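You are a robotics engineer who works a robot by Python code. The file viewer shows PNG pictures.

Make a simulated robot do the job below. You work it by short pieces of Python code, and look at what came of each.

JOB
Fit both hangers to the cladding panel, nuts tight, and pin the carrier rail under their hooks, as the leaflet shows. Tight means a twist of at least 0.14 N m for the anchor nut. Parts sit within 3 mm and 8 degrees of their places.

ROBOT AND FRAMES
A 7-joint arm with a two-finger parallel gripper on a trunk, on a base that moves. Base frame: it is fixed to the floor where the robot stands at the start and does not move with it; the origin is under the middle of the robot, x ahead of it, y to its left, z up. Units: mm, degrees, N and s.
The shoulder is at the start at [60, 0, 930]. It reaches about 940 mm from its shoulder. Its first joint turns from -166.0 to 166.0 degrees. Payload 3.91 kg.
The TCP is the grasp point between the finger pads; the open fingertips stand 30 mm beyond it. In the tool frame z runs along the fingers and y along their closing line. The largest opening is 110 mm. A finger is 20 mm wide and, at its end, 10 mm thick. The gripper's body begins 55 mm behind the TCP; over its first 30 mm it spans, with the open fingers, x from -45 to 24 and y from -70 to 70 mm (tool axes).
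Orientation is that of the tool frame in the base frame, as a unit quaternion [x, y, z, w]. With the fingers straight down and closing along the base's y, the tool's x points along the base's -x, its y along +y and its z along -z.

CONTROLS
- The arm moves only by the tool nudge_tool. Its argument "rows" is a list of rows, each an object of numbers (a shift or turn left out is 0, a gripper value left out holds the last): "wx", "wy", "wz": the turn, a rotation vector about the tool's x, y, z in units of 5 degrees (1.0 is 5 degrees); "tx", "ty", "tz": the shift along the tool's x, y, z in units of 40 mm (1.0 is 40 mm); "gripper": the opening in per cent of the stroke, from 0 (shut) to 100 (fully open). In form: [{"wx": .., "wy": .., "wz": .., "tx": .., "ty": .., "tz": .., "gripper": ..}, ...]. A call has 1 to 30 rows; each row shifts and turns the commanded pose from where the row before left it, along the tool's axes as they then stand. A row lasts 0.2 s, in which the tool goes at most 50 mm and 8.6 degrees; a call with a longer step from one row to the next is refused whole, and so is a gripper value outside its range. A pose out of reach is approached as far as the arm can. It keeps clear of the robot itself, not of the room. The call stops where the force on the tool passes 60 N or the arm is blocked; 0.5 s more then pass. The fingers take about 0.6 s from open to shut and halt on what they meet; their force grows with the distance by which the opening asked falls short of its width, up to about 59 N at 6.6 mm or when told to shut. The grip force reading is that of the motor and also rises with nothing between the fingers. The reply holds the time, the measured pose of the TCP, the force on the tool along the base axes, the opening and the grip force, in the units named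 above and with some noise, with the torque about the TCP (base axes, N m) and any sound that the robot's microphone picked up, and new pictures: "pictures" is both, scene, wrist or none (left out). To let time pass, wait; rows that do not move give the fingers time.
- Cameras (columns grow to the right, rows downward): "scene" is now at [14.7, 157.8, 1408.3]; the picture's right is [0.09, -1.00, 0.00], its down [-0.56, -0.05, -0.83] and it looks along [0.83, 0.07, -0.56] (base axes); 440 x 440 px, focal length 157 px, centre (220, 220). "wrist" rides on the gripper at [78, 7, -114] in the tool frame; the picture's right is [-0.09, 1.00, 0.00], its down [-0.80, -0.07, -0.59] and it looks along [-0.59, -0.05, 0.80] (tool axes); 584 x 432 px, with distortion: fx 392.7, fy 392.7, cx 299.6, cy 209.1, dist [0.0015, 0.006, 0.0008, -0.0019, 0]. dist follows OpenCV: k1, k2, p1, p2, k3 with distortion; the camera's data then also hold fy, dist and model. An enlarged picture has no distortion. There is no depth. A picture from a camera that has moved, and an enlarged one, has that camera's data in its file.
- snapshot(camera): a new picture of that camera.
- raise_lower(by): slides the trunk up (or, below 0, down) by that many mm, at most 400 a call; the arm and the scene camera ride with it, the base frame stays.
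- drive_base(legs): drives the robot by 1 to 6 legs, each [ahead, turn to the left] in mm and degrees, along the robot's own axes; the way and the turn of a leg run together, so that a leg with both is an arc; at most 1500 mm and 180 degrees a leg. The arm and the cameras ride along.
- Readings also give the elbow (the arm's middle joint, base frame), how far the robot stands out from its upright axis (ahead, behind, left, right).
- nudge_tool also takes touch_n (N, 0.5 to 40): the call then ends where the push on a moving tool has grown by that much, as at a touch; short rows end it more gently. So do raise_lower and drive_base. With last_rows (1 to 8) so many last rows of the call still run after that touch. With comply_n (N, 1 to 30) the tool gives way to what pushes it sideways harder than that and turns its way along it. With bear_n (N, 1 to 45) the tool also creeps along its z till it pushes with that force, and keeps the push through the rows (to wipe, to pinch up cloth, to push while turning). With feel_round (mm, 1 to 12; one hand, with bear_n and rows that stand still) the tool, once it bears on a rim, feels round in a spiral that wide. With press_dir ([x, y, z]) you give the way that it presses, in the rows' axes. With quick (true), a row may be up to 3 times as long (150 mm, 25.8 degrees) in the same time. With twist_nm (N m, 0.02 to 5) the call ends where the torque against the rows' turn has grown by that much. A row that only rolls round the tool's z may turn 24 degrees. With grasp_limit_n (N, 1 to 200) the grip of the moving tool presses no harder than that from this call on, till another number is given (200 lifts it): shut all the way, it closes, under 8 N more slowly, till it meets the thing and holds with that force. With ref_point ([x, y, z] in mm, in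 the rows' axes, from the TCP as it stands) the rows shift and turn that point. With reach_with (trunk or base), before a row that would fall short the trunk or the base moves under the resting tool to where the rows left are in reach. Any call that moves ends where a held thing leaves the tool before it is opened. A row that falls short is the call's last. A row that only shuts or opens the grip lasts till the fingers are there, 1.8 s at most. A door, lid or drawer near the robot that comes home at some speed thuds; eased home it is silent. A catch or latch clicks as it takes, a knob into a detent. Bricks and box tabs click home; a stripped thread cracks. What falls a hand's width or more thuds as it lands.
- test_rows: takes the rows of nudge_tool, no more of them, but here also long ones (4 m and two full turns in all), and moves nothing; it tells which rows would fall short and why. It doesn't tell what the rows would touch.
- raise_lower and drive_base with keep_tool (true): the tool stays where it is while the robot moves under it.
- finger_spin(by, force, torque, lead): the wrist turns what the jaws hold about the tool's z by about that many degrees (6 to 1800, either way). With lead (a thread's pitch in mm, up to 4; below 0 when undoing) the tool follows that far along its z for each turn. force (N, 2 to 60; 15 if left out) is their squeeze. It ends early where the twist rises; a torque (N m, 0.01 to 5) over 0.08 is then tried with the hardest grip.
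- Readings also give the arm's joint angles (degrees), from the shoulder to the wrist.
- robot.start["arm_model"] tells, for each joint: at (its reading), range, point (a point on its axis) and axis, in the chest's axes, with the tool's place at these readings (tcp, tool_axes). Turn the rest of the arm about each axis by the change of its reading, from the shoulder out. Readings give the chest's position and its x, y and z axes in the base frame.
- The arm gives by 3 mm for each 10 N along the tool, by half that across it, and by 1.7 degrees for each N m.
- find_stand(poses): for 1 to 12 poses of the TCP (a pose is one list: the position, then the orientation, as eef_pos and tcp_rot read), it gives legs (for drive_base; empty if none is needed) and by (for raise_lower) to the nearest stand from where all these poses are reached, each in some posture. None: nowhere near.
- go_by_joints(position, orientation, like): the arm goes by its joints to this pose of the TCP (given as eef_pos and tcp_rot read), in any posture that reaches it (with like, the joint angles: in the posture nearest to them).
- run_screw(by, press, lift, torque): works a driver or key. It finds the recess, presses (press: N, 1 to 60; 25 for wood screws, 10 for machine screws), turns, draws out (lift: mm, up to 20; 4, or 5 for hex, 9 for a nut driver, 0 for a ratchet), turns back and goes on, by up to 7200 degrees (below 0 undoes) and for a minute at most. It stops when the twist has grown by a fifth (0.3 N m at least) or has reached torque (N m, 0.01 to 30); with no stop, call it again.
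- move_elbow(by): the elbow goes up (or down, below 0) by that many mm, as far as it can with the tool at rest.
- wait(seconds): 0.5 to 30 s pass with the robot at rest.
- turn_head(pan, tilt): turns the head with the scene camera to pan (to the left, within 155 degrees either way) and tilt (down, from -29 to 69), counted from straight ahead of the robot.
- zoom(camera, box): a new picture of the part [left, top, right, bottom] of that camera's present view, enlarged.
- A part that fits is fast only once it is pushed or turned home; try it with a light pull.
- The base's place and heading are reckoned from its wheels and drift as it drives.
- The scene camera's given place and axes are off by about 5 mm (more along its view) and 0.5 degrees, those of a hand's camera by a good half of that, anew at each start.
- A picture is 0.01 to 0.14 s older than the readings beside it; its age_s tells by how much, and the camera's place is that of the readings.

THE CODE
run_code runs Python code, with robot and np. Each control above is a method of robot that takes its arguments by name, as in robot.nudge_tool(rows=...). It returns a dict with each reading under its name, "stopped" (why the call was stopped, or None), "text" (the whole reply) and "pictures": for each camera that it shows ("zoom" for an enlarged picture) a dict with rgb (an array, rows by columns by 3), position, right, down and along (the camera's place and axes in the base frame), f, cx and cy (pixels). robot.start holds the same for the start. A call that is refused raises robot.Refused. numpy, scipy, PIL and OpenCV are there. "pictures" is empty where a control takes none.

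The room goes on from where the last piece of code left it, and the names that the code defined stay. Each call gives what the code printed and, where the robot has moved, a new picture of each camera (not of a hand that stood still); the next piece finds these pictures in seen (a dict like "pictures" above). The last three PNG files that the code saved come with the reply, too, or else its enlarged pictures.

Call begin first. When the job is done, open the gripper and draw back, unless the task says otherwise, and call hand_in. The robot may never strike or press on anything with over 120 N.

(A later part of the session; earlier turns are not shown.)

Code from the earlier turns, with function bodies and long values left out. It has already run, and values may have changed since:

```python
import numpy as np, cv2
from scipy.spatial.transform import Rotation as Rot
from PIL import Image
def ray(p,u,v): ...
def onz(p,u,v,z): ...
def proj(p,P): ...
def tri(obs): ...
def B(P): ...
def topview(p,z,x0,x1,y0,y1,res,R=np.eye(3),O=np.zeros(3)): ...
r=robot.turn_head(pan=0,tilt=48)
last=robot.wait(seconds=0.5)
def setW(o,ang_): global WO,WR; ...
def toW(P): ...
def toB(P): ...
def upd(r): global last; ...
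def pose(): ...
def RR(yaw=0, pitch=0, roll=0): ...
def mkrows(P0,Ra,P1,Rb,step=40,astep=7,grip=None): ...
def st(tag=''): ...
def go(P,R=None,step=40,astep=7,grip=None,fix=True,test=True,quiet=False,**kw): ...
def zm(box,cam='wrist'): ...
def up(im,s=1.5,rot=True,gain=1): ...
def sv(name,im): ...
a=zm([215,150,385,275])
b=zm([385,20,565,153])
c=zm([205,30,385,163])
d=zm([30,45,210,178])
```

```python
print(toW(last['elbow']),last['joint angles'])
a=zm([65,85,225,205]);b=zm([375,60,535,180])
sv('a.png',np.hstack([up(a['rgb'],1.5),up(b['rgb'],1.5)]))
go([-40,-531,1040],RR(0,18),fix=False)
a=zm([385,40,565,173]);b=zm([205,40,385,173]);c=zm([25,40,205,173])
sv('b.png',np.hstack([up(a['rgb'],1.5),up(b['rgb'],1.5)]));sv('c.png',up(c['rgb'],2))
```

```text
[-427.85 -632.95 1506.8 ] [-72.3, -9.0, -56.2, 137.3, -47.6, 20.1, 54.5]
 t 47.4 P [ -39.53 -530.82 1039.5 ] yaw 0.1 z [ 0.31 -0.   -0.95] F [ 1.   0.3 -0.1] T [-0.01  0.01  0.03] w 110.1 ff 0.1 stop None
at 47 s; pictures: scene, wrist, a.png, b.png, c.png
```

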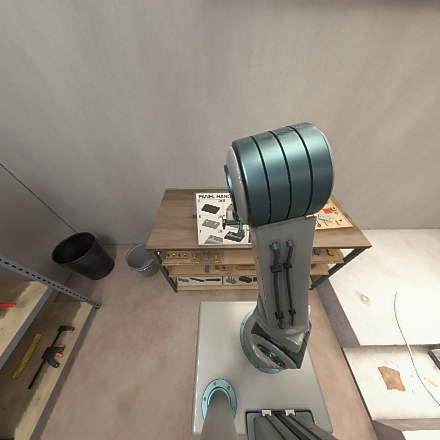

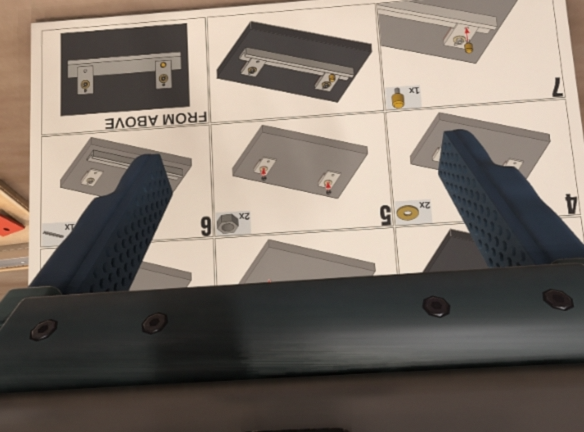

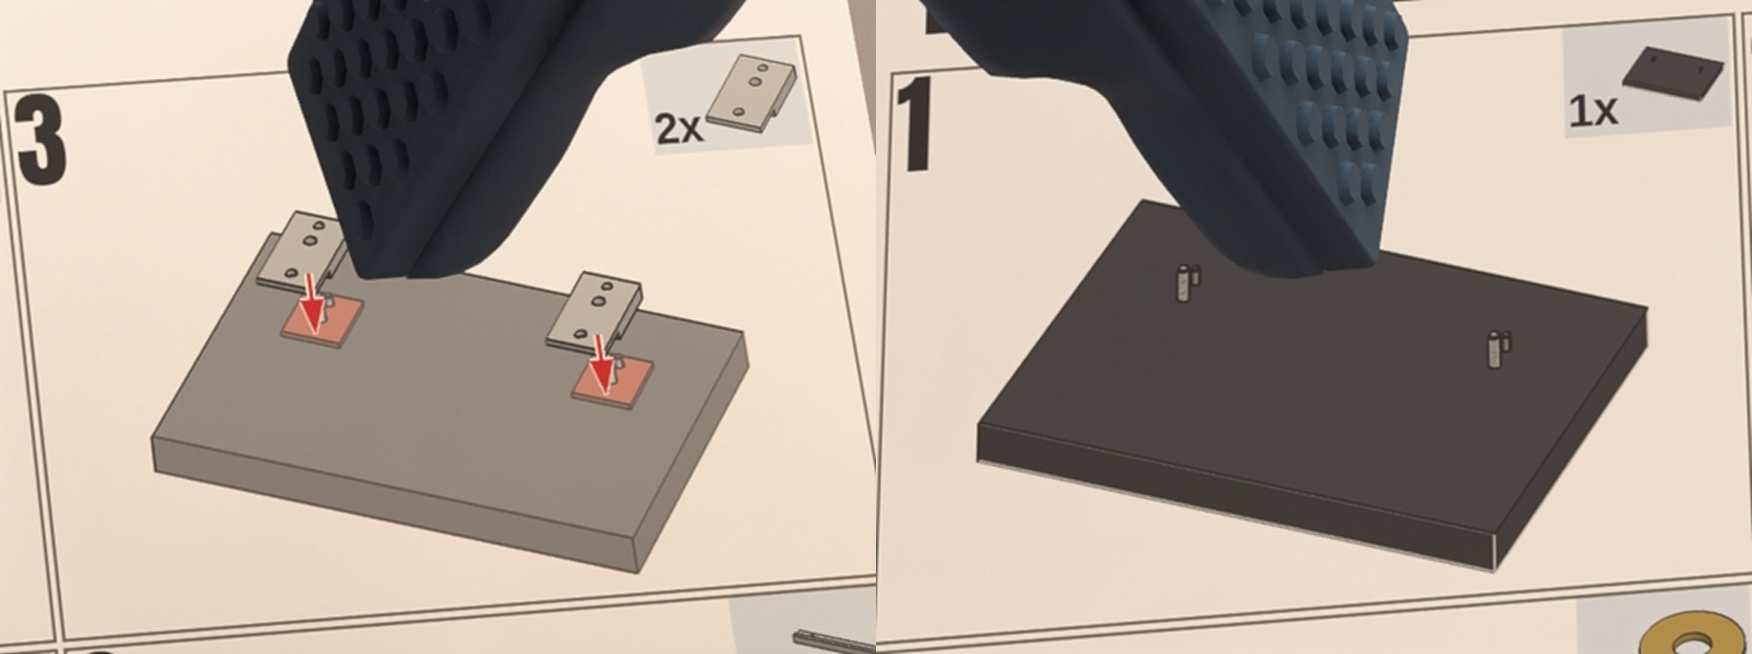

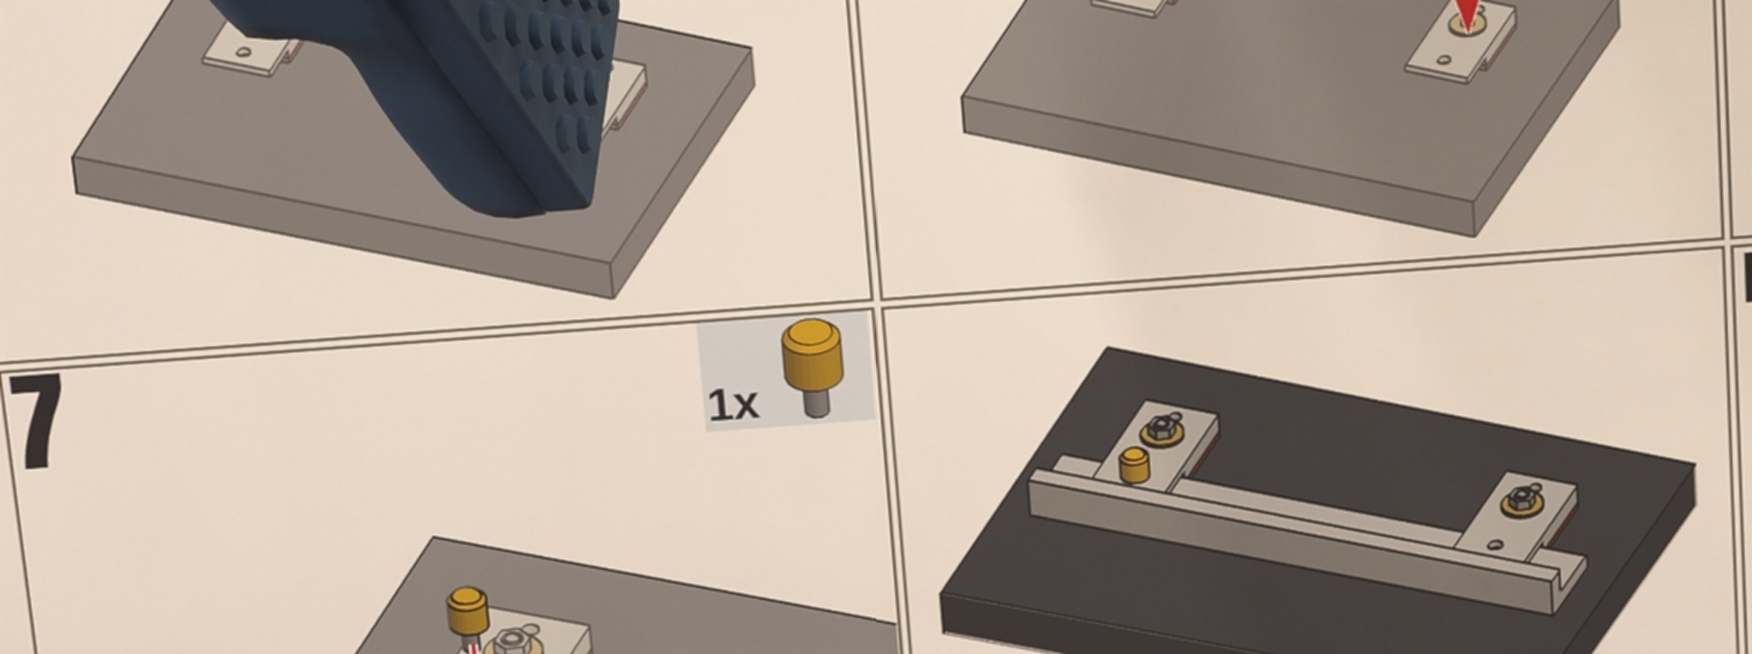

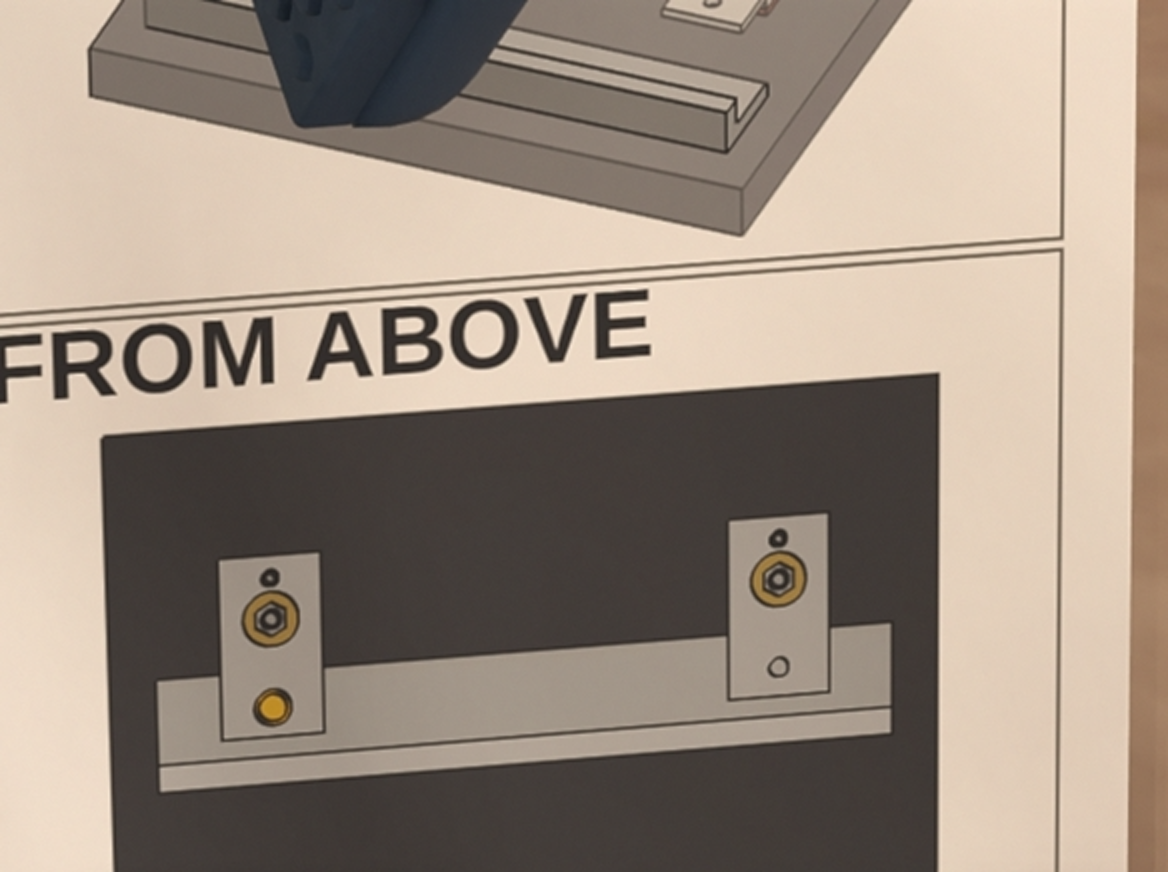

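```python
a=zm([385,0,545,118]);c=zm([45,5,205,125]);leaf_top=c
sv('a.png',np.hstack([up(a['rgb'],1.5),up(c['rgb'],1.5)]))
go([-40,-531,1230],RR(0,10),fix=False)
r=upd(robot.drive_base(legs=[[150,0]]));st();print(toW([*last['robot x, y, heading'][:2],0]),last['stands out'])
```

```text
t 48.9 P [ -40.69 -531.31 1229.1 ] yaw -0.3 z [ 0.17 -0.   -0.98] F [ 0.4  0.2 -0.1] T [-0.02 -0.05  0.02] w 110.1 ff 0.0 stop None
 t 50.5 P [ 105.01 -534.88 1229.7 ] yaw -0.1 z [ 0.17  0.   -0.98] F [0.4 0.1 0. ] T [-0.03 -0.    0.02] w 110.1 ff 0.0 stop None
[-366.54 -587.54    0.  ] [503.0, 252.0, 258.0, 258.0]
at 50 s; pictures: scene, wrist, a.png
```

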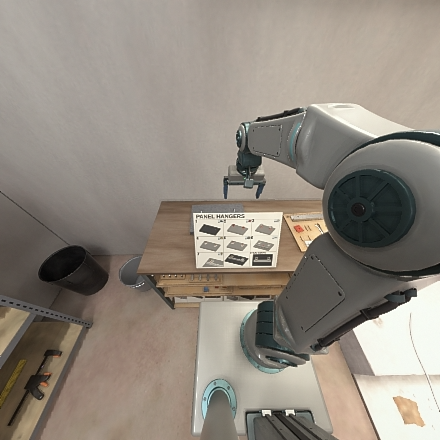

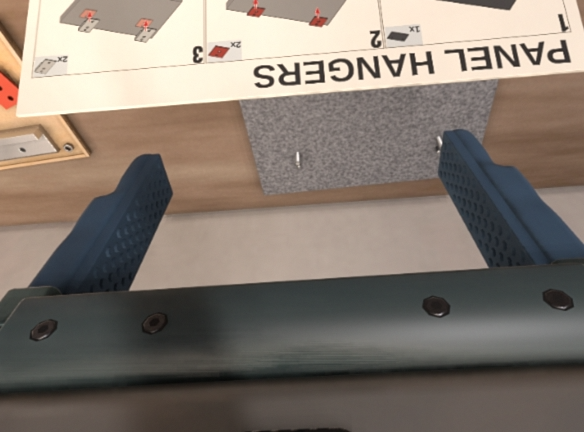

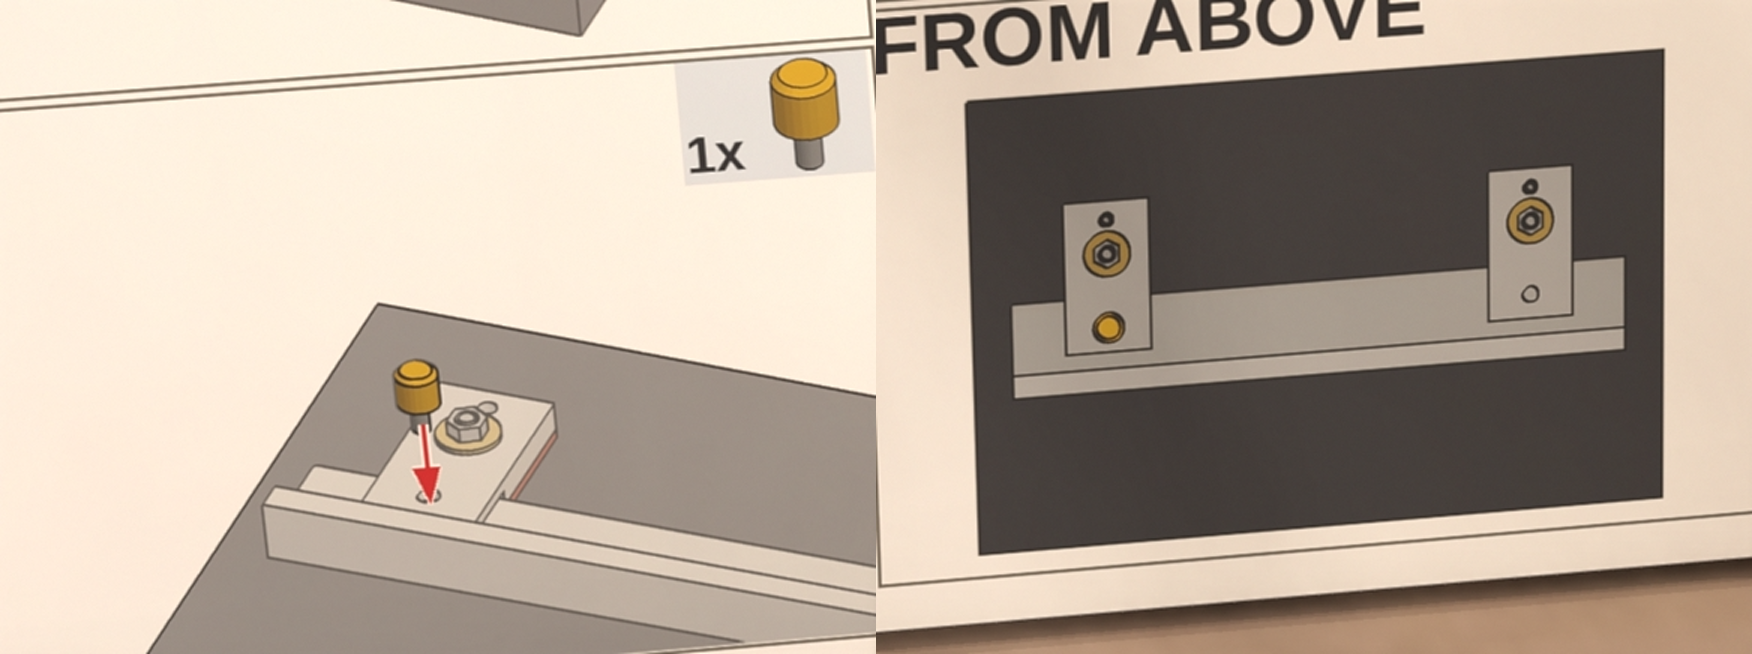

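```python
def wp(p):
    q=dict(p);q['position']=toW(p['position'])
    for k in('right','down','along'): q[k]=WR.T@np.array(p[k],float)
    return q
def snap(cam='wrist'): return wp(robot.snapshot(camera=cam)['pictures'][cam])
def zw(box,cam='wrist'): return wp(zm(box,cam))
s0=wp(seen['wrist'])
print({k:v for k,v in seen['wrist'].items() if k!='rgb'},seen['wrist']['right'].tolist(),seen['wrist']['dist'].tolist())
for h in (1030,1045,1060): print(onz(s0,18,116,h))
go([300,-450,1200],RR(0,-10),fix=False)
s1=snap();sv('a.png',up(s1['rgb'],1.5))
print(toW(last['elbow']),last['joint angles'])
```

```text
{'position': array([ 736.6, -281.1, 1326.3]), 'right': array([-0.55,  0.84,  0.02]), 'down': array([0.58, 0.36, 0.73]), 'along': array([ 0.6 ,  0.41, -0.69]), 'f': 392.7, 'cx': 299.6, 'cy': 209.1, 'fy': 392.7, 'dist': array([ 0.  ,  0.01,  0.  , -0.  ,  0.  ]), 'model': 'radial', 'age_s': 0.085} [-0.5458, 0.8377, 0.0186] [0.0015, 0.006, 0.0008, -0.0019, 0.0]
[ 177.44 -778.61 1030.  ]
[ 168.88 -765.83 1045.  ]
[ 160.32 -753.06 1060.  ]
 t 52.2 P [ 297.71 -450.09 1199.3 ] yaw 0.0 z [-0.17 -0.   -0.98] F [-0.5 -0.3 -0.6] T [-0.   -0.02 -0.01] w 110.1 ff 0.1 stop None
[ -15.99 -467.27 1344.  ] [-28.7, 51.8, -45.2, 42.7, 33.8, 104.5, -1.1]
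at 52 s; pictures: scene, wrist, a.png
```

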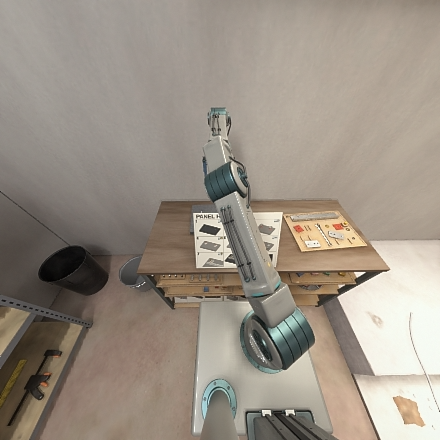

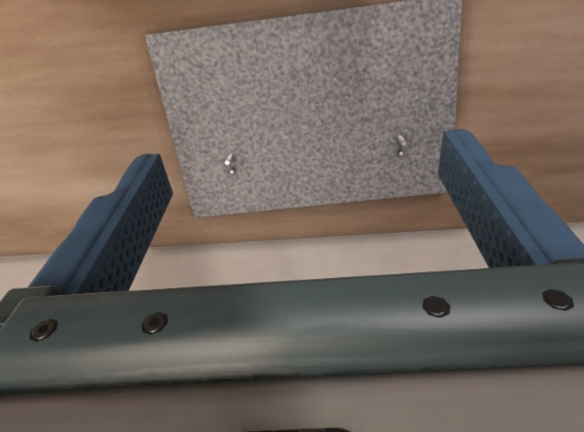

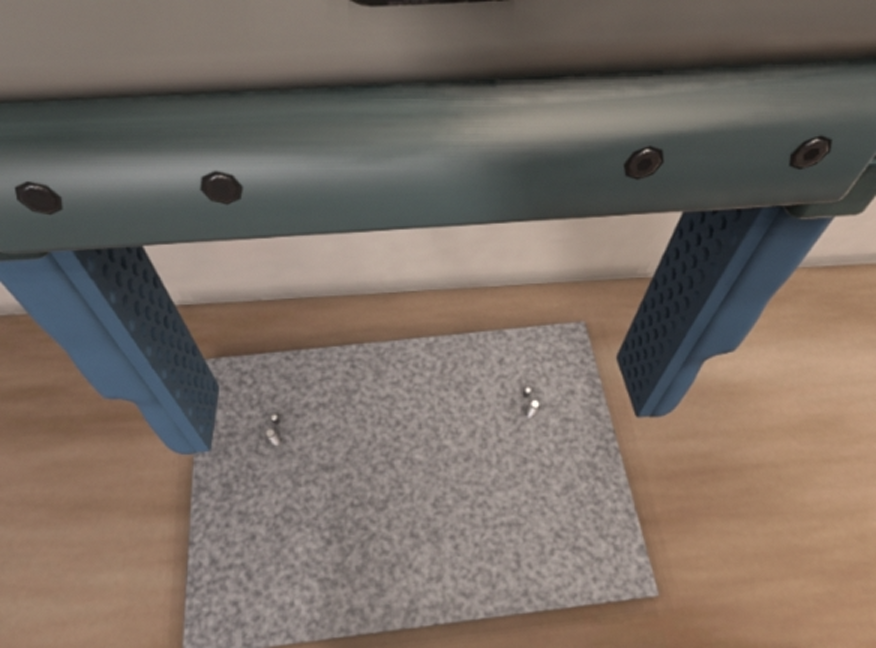

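```python
print(tri([(s0,264,195),(s1,194,217)]))
print(tri([(s0,298,164),(s1,229,164)]))
for uv in [(146,35),(194,217),(461,-2),(232,156),(401,140)]: print(uv,onz(s1,*uv,815))
for uv in [(160,246),(450,229)]: print(uv,onz(s1,*uv,785))
go([250,-450,1200],RR(0,-25),fix=False)
s2=snap();sv('a.png',up(s2['rgb'],1.5))
```

```text
(array([ 489.39, -623.73,  828.1 ]), [0.57, 0.57])
(array([ 406.72, -555.5 ,  849.29]), [0.06, 0.06])
(146, 35) [ 249.34 -634.9   815.  ]
(194, 217) [ 496.25 -629.09  815.  ]
(461, -2) [ 242.38 -265.64  815.  ]
(232, 156) [ 407.59 -557.67  815.  ]
(401, 140) [ 403.99 -329.12  815.  ]
(160, 246) [ 559.28 -706.21  785.  ]
(450, 229) [ 564.49 -242.02  785.  ]
 t 53.3 P [ 251.83 -449.36 1201.3 ] yaw 0.0 z [-0.42  0.   -0.91] F [-0.2  0.1 -0.5] T [ 0.01  0.02 -0.02] w 110.1 ff 0.1 stop None
at 53 s; pictures: scene, wrist, a.png
```

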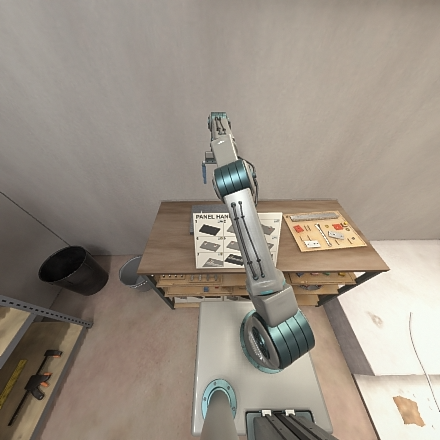

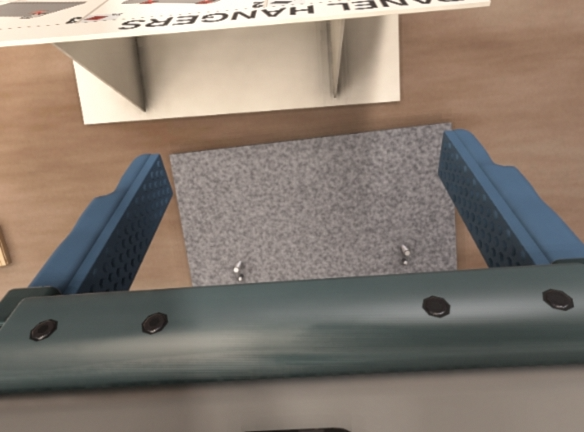

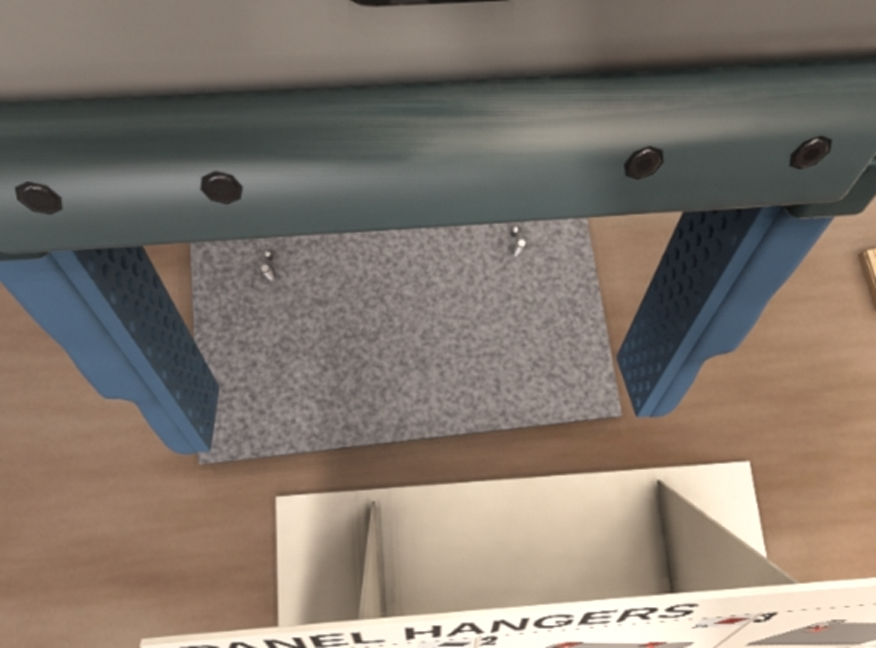

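```python
print(tri([(s0,18,116),(s2,-20,47)]),tri([(s2,171,155),(s1,146,35)]))
for h in (1040,1050,1060): print(onz(s2,490,3,h),onz(s2,0,44,h))
go([200,-800,1200],RR(0,-15),fix=False)
go([140,-1000,1130],RR(0,-15),fix=False)
s3=snap();sv('a.png',up(s3['rgb'],2))
print(toW(last['elbow']),last['joint angles'])
```

```text
(array([ 149.12, -706.63, 1060.92]), [34.81, 34.81]) (array([ 249.39, -643.86,  788.98]), [0.87, 0.87])
[ 154.   -313.52 1040.  ] [ 150.4  -663.71 1040.  ]
[ 156.5  -317.81 1050.  ] [ 153.02 -656.26 1050.  ]
[ 159.   -322.11 1060.  ] [ 155.65 -648.82 1060.  ]
 t 55.6 P [ 200.88 -800.81 1202.5 ] yaw -0.2 z [-0.26 -0.   -0.97] F [0.5 0.5 0. ] T [0.02 0.01 0.01] w 110.1 ff 0.1 stop None
 t 57.3 P [ 139.8  -999.23 1129.4 ] yaw -0.0 z [-0.26 -0.   -0.97] F [ 0.1 -0.2 -0.2] T [-0.01 -0.01  0.03] w 110.1 ff 0.1 stop None
[ -38.17 -732.19 1357.5 ] [23.2, 47.9, -32.7, 58.7, 12.3, 88.5, -50.8]
at 57 s; pictures: scene, wrist, a.png
```

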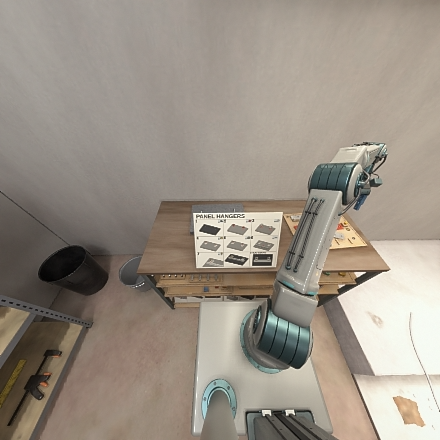

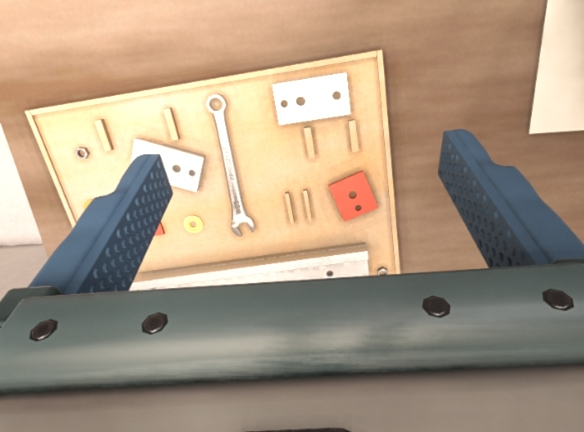

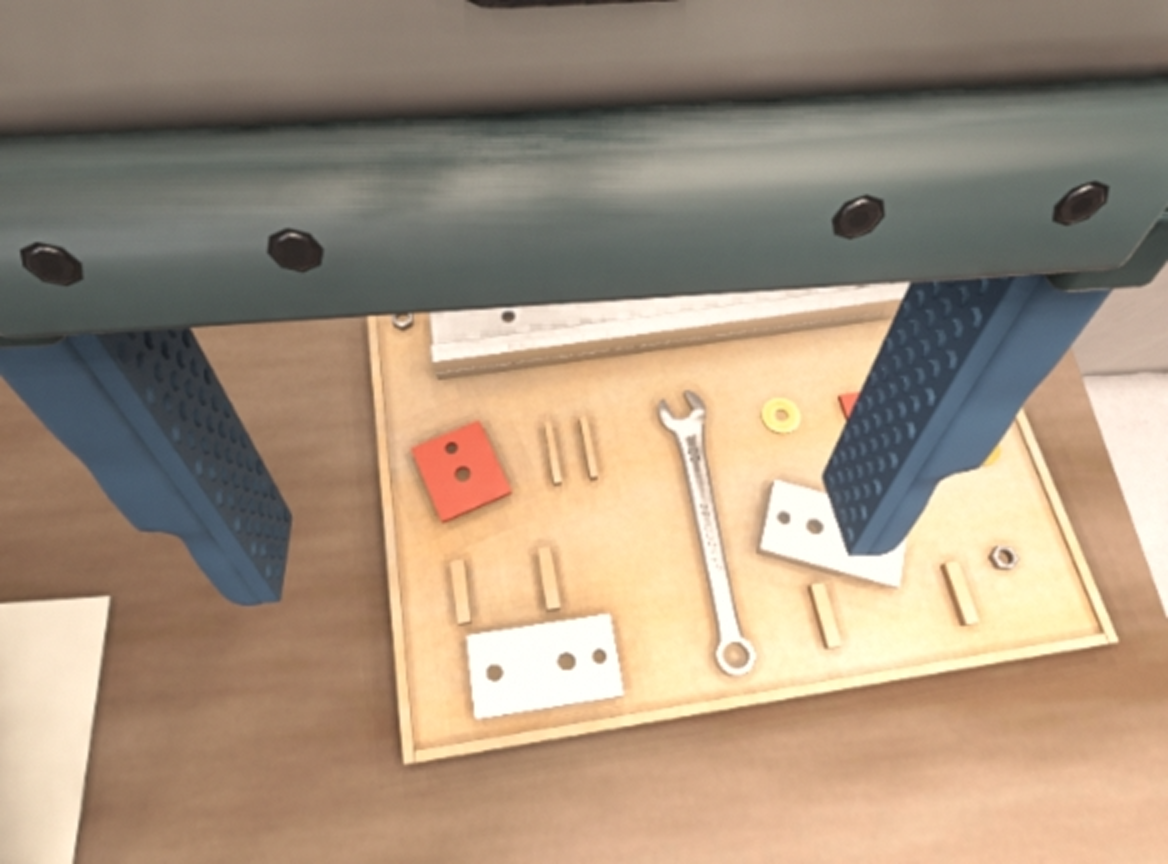

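```python
sc=wp(seen['scene'])
for h in (880,920,960): print(onz(sc,200,302,h),onz(sc,300,302,h))
print(toW(last['chest position']))
go([170,-1090,1130],RR(0,-5),fix=False)
s4=snap();sv('a.png',up(s4['rgb'],2))
z4=zw([170,40,440,240]);sv('b.png',up(z4['rgb'],2))
```

```text
[-176.02 -358.69  880.  ] [-182.21 -769.84  880.  ]
[-186.32 -363.2   920.  ] [-192.15 -751.02  920.  ]
[-196.61 -367.71  960.  ] [-202.09 -732.19  960.  ]
[-365.68 -587.58 1127.4 ]
 t 58.7 P [  168.95 -1092.03  1130.8 ] yaw -0.2 z [-0.09  0.   -1.  ] F [ 0.1 -0.3  0.1] T [0.04 0.01 0.01] w 110.1 ff 0.0 stop None
at 59 s; pictures: scene, wrist, a.png, b.png
```

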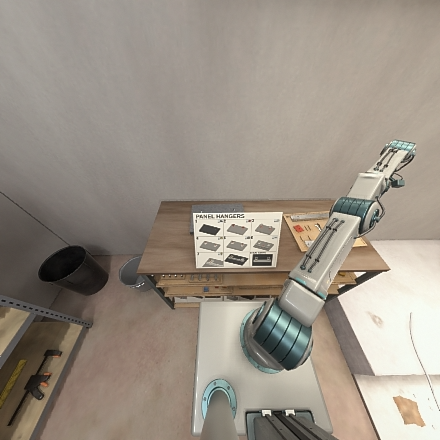

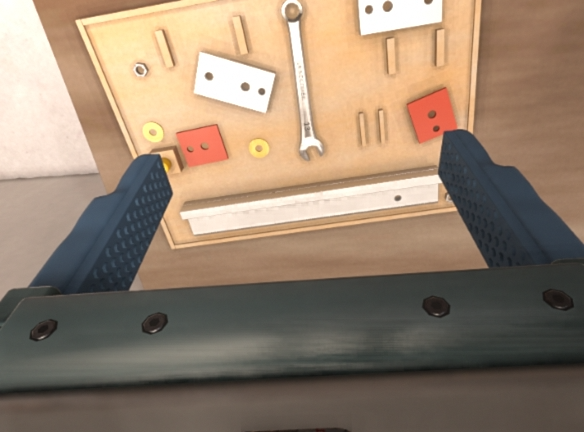

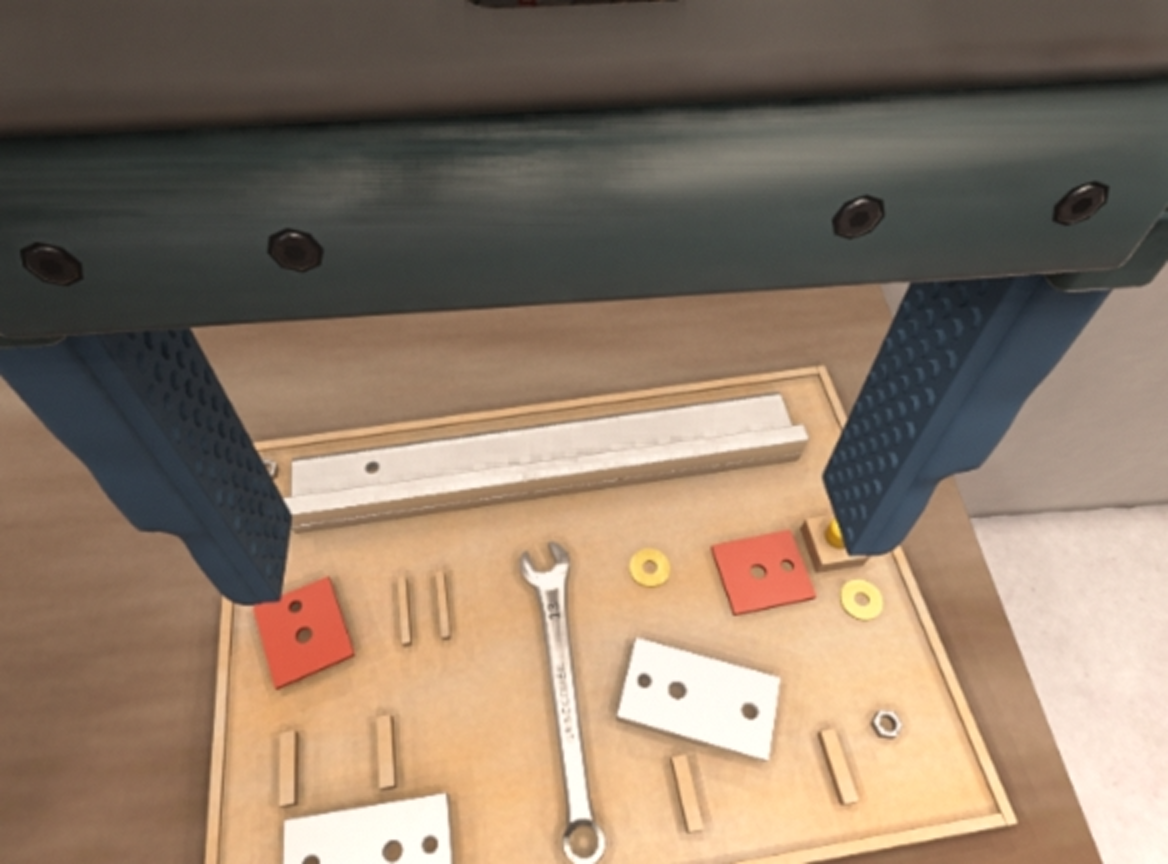

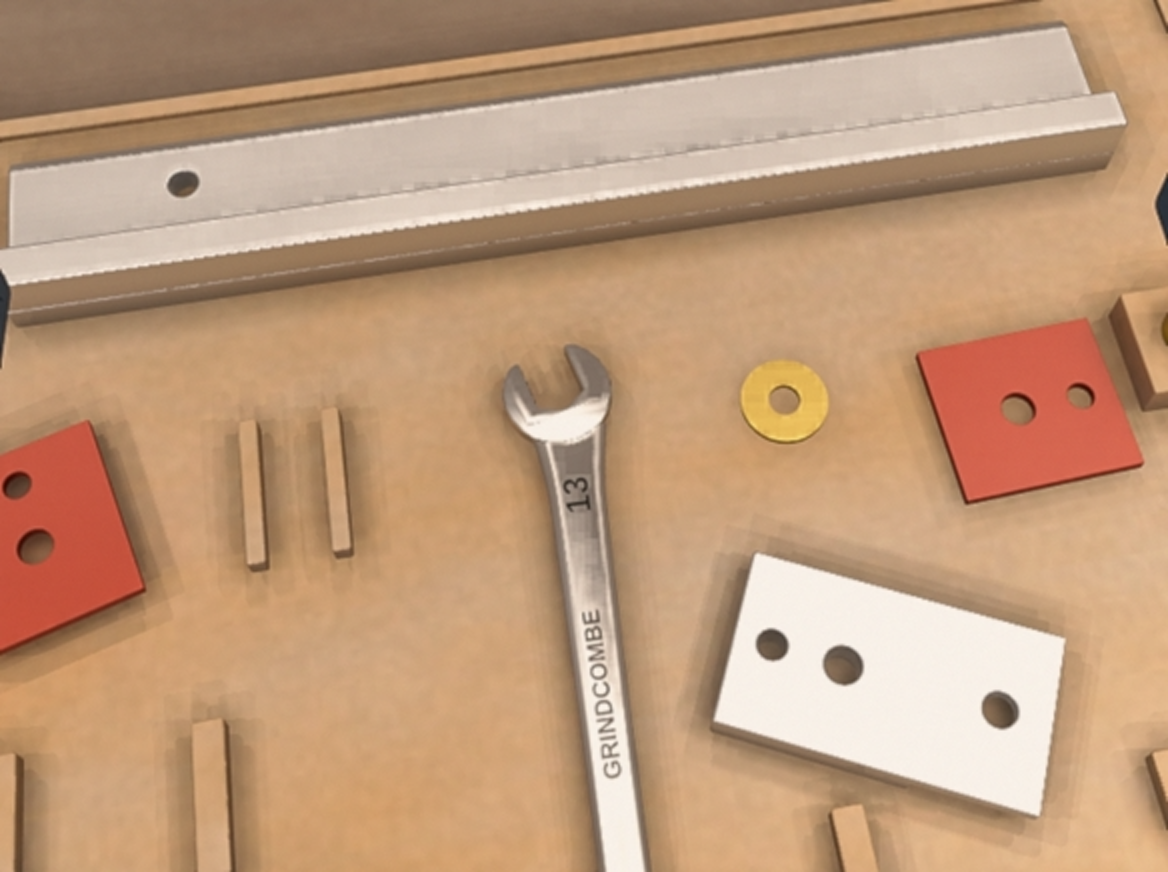

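```python
for nm,a,b in [('padL',(352,195),(432,114.5)),('hangR',(177,168),(245,86.5)),('nutR',(82,153),(141,70)),('wash',(193,225),(259,148)),('railhole',(330,274),(398,198)),('traycorner',(26,111),(76,20))]:
    print(nm,tri([(s3,*a),(s4,*b)]))
def base():
    x,y,h=last['robot x, y, heading'];p=toW([x,y,0]);return p[0],p[1],h-np.degrees(np.arctan2(WR[1,0],WR[0,0]))
def shift(nt,lt,back=-480):
    n0,l0,h0=base()
    d=(back-n0)/np.cos(np.radians(h0)); l1=l0+d*np.sin(np.radians(h0))
    dl=lt-l1
    # turn right and go ahead (dl<0) or backwards (dl>0): the arm swings to the tray's side only
    upd(robot.drive_base(legs=[[float(d),0],[0,float(-90-h0)],[float(-dl),0],[0,90]]))
    if last['stopped']: print(last['text']);return
    n0,l0,h0=base()
    legs=[[float(nt-n0),0]]
    if abs(h0)>0.7: legs=[[0,float(-h0)]]+legs
    upd(robot.drive_base(legs=legs))
    print('base',np.round(base(),1),last['stopped'],last['stands out'])
go([60,-750,1200],RR(0,0),fix=False)
shift(-300,-850);st()
```

```text
padL (array([ 252.55, -952.36,  818.76]), [0.9, 0.9])
hangR (array([  205.75, -1157.33,   809.98]), [0.83, 0.83])
nutR (array([  179.09, -1266.9 ,   808.1 ]), [0.96, 0.96])
wash (array([  280.83, -1152.9 ,   807.36]), [1.54, 1.54])
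railhole (array([ 362.02, -984.44,  812.09]), [1.19, 1.19])
traycorner (array([  126.23, -1320.11,   803.41]), [1.39, 1.39])
 t 61.5 P [  55.95 -746.31 1195.6 ] yaw 0.6 z [ 0.   -0.01 -1.  ] F [ 0.6 -1.1  0.1] T [ 0.04 -0.   -0.04] w 110.1 ff 0.1 stop None
base [-300.5 -856.7   -0.2] None [477.0, 250.0, 258.0, 258.0]
 t 73.8 P [  122.57 -1008.83  1193.9 ] yaw 1.2 z [ 0. -0. -1.] F [ 0.2 -0.  -0.3] T [-0.03 -0.03 -0.02] w 110.1 ff 0.1 stop None
at 74 s; pictures: scene, wrist
```

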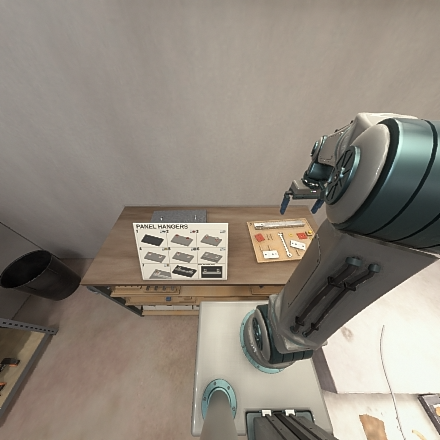

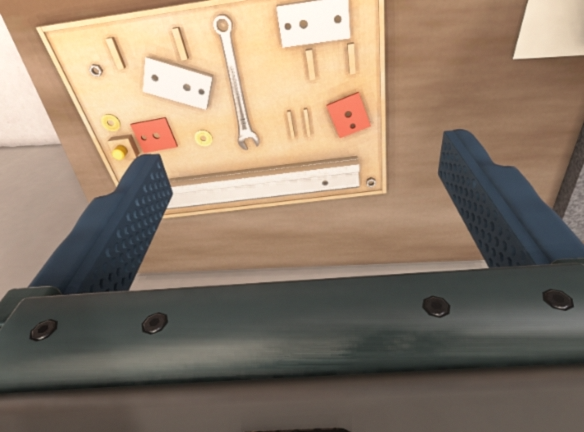

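```python
s5=snap()
for nm,P in [('padL',[252.55,-952.36,818.76]),('nutR',[179.09,-1266.9,808.1]),('railhole',[362.02,-984.44,812.09])]:
    print(nm,proj(s5,P))
print(onz(s5,348.5,114.5,818.8),onz(s5,96,71,808),onz(s5,325,183,812))
go([60,-1080,1000],RR(0,20),fix=False)
go([60,-1100,900],RR(0,35),fix=False)
s6=snap();sv('a.png',up(s6['rgb'],2))
print(toW(last['elbow']),last['joint angles'],toW(last['chest position']))
```

```text
padL [349.81 111.78]
nutR [97.41 68.23]
railhole [327.26 180.88]
[ 256.22 -954.11  818.8 ] [  182.35 -1270.06   808.  ] [ 365.66 -987.97  812.  ]
 t 75.4 P [   60.98 -1081.12  1000.6 ] yaw -0.1 z [ 0.34 -0.   -0.94] F [ 1.  -0.3  0.9] T [-0.05  0.   -0.01] w 110.1 ff 0.0 stop None
 t 76.5 P [   59.49 -1101.45   901.9 ] yaw 0.1 z [ 0.57  0.   -0.82] F [-0.7 -0.3  0.9] T [ 0.    0.02 -0.01] w 110.1 ff 0.0 stop None
[  -53.45 -1031.03  1414.5 ] [40.6, 36.2, -13.3, 141.8, 119.8, 39.8, -169.1] [-299.42 -854.77 1129.7 ]
at 76 s; pictures: scene, wrist, a.png
```

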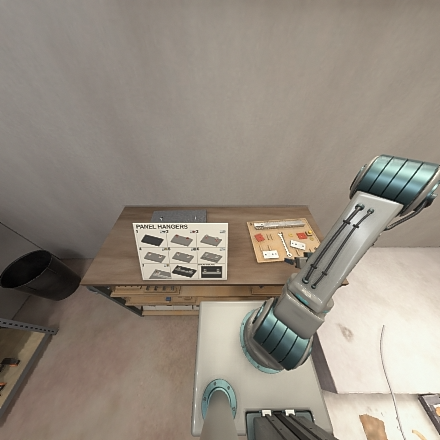

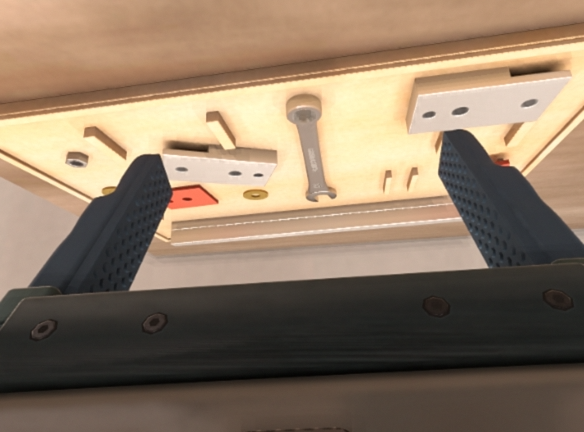

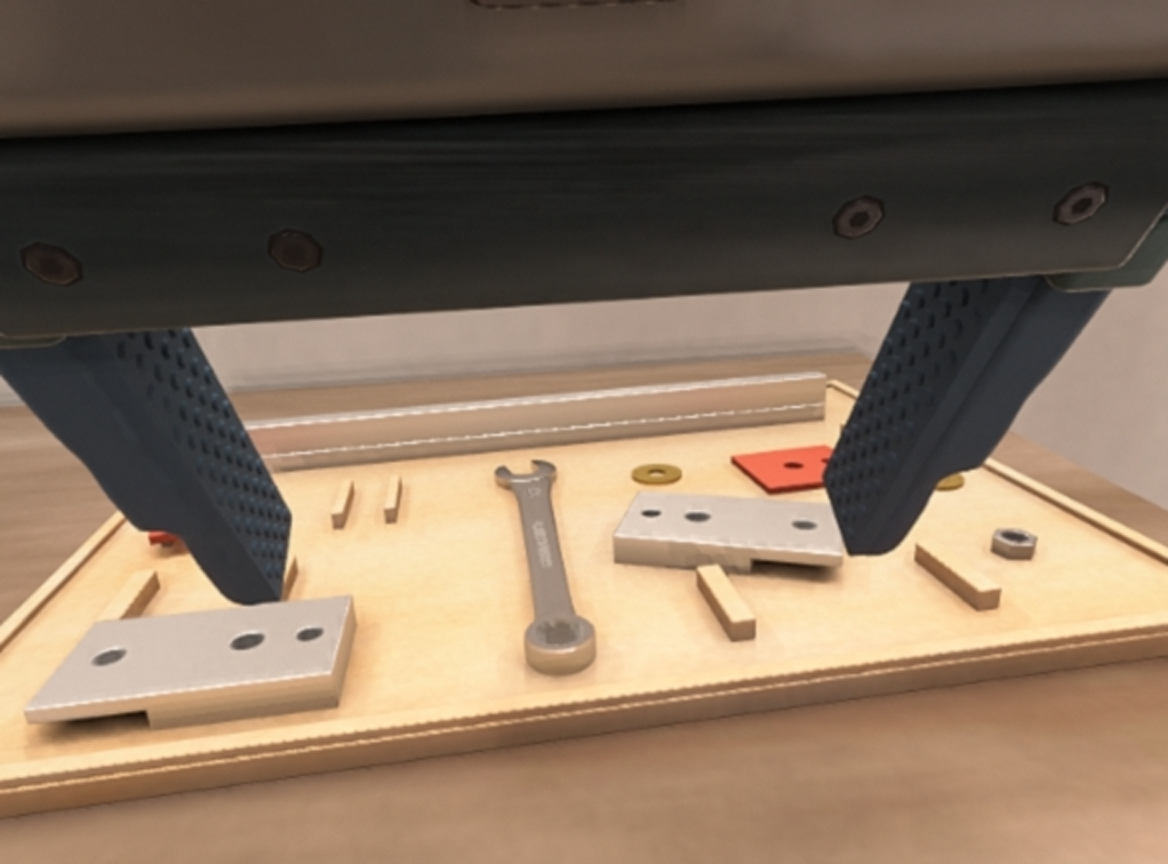

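```python
def arm(): print('   elbow',toW(last['elbow']),'j',last['joint angles'],'chest z',last['chest position'][2])
go([80,-1050,1000],RR(0,20),fix=False);arm()
go([150,-960,940],RR(0,15),fix=False);arm()
s7=snap();sv('a.png',up(s7['rgb'],2))
u,v=proj(s7,[256,-954,815]);z7=zw([u-80,v-60,u+80,v+60]);sv('b.png',up(z7['rgb'],1.5))
```

```text
t 77.6 P [   80.98 -1049.4    998.1 ] yaw 0.2 z [ 0.34  0.   -0.94] F [-0.1 -0.2 -0.4] T [ 0.01 -0.01  0.  ] w 110.1 ff 0.0 stop None
   elbow [-127.61 -920.88 1490.4 ] j [26.6, 14.3, -11.7, 140.0, 57.7, 17.9, -92.3] chest z 1129.9
 t 78.8 P [ 148.79 -957.57  939.9 ] yaw -0.1 z [ 0.26 -0.   -0.96] F [-0.2 -0.2  1.2] T [0.01 0.   0.  ] w 110.1 ff 0.0 stop None
   elbow [ -42.51 -888.09 1457.3 ] j [7.1, 26.1, -10.7, 134.9, 62.0, 10.1, -76.9] chest z 1129.8
at 79 s; pictures: scene, wrist, a.png, b.png
```

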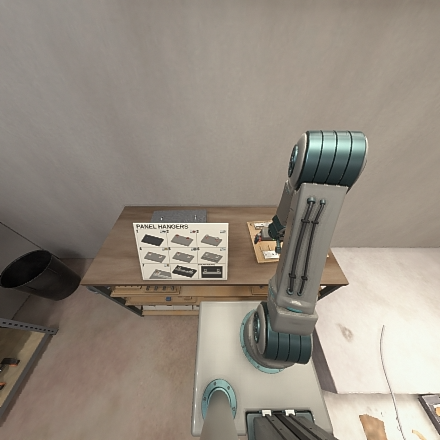

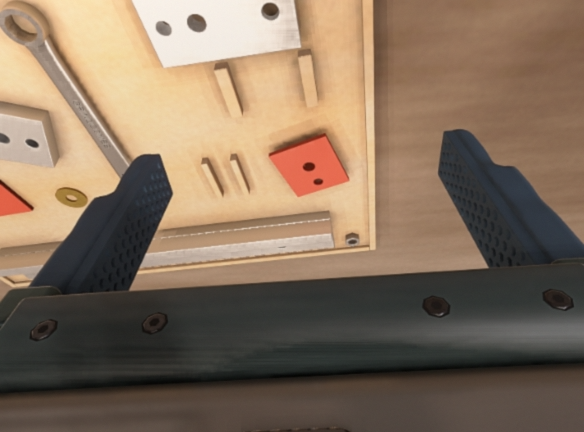

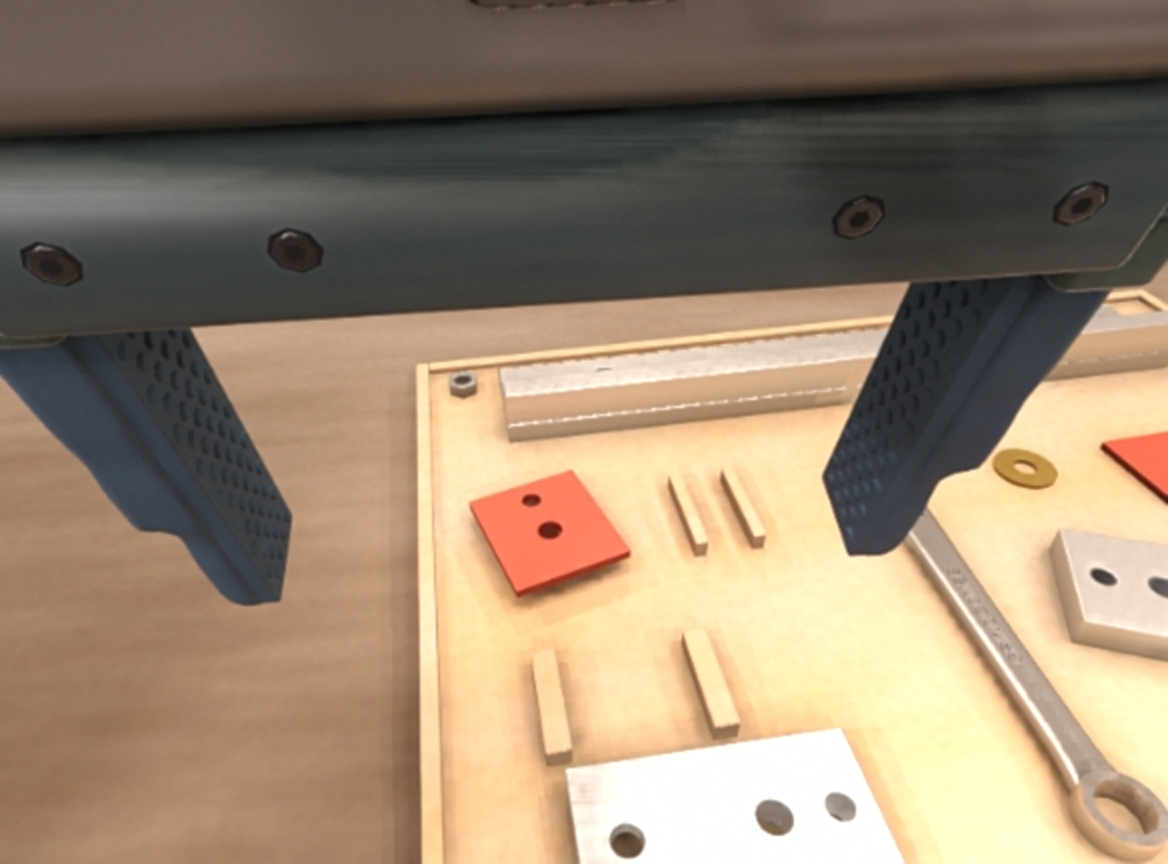

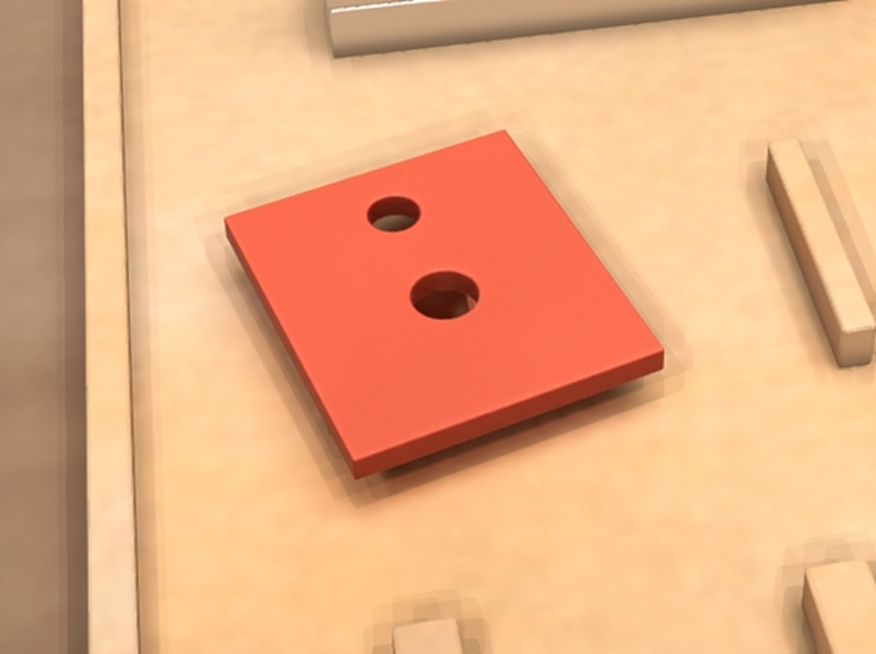

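```python
go([150,-1050,1100],RR(0,0),fix=False);arm()
go([-100,-1300,1100],RR(-45,0),fix=False);arm()
go([-330,-1330,1100],RR(-90,0),fix=False);arm();print(last['stands out'])
```

```text
t 80.4 P [  149.88 -1050.3   1101.6 ] yaw 0.1 z [-0. -0. -1.] F [ 0.   0.4 -0.6] T [-0.04  0.02  0.01] w 110.1 ff 0.0 stop None
   elbow [ -82.27 -855.02 1477.5 ] j [-11.0, 19.6, -44.5, 112.1, 16.5, 55.0, -41.9] chest z 1130.0
 t 82.8 P [ -101.29 -1298.65  1097.1 ] yaw -45.1 z [ 0.  0. -1.] F [ 0.7  0.2 -0.2] T [-0.04  0.03  0.  ] w 110.1 ff 0.0 stop None
   elbow [ -76.74 -981.4  1454.2 ] j [28.8, 29.2, -56.8, 107.1, 28.5, 59.4, -52.7] chest z 1130.5
 t 84.6 P [ -328.  -1330.6  1101.2] yaw -90.2 z [ 0. -0. -1.] F [0.8 0.4 0.6] T [-0.03  0.02  0.03] w 110.1 ff 0.1 stop None
   elbow [ -130.78 -1067.53  1427.1 ] j [54.1, 36.0, -64.7, 103.0, 36.3, 64.8, -41.2] chest z 1130.0
[258.0, 250.0, 258.0, 531.0]
at 85 s; pictures: scene, wrist
```

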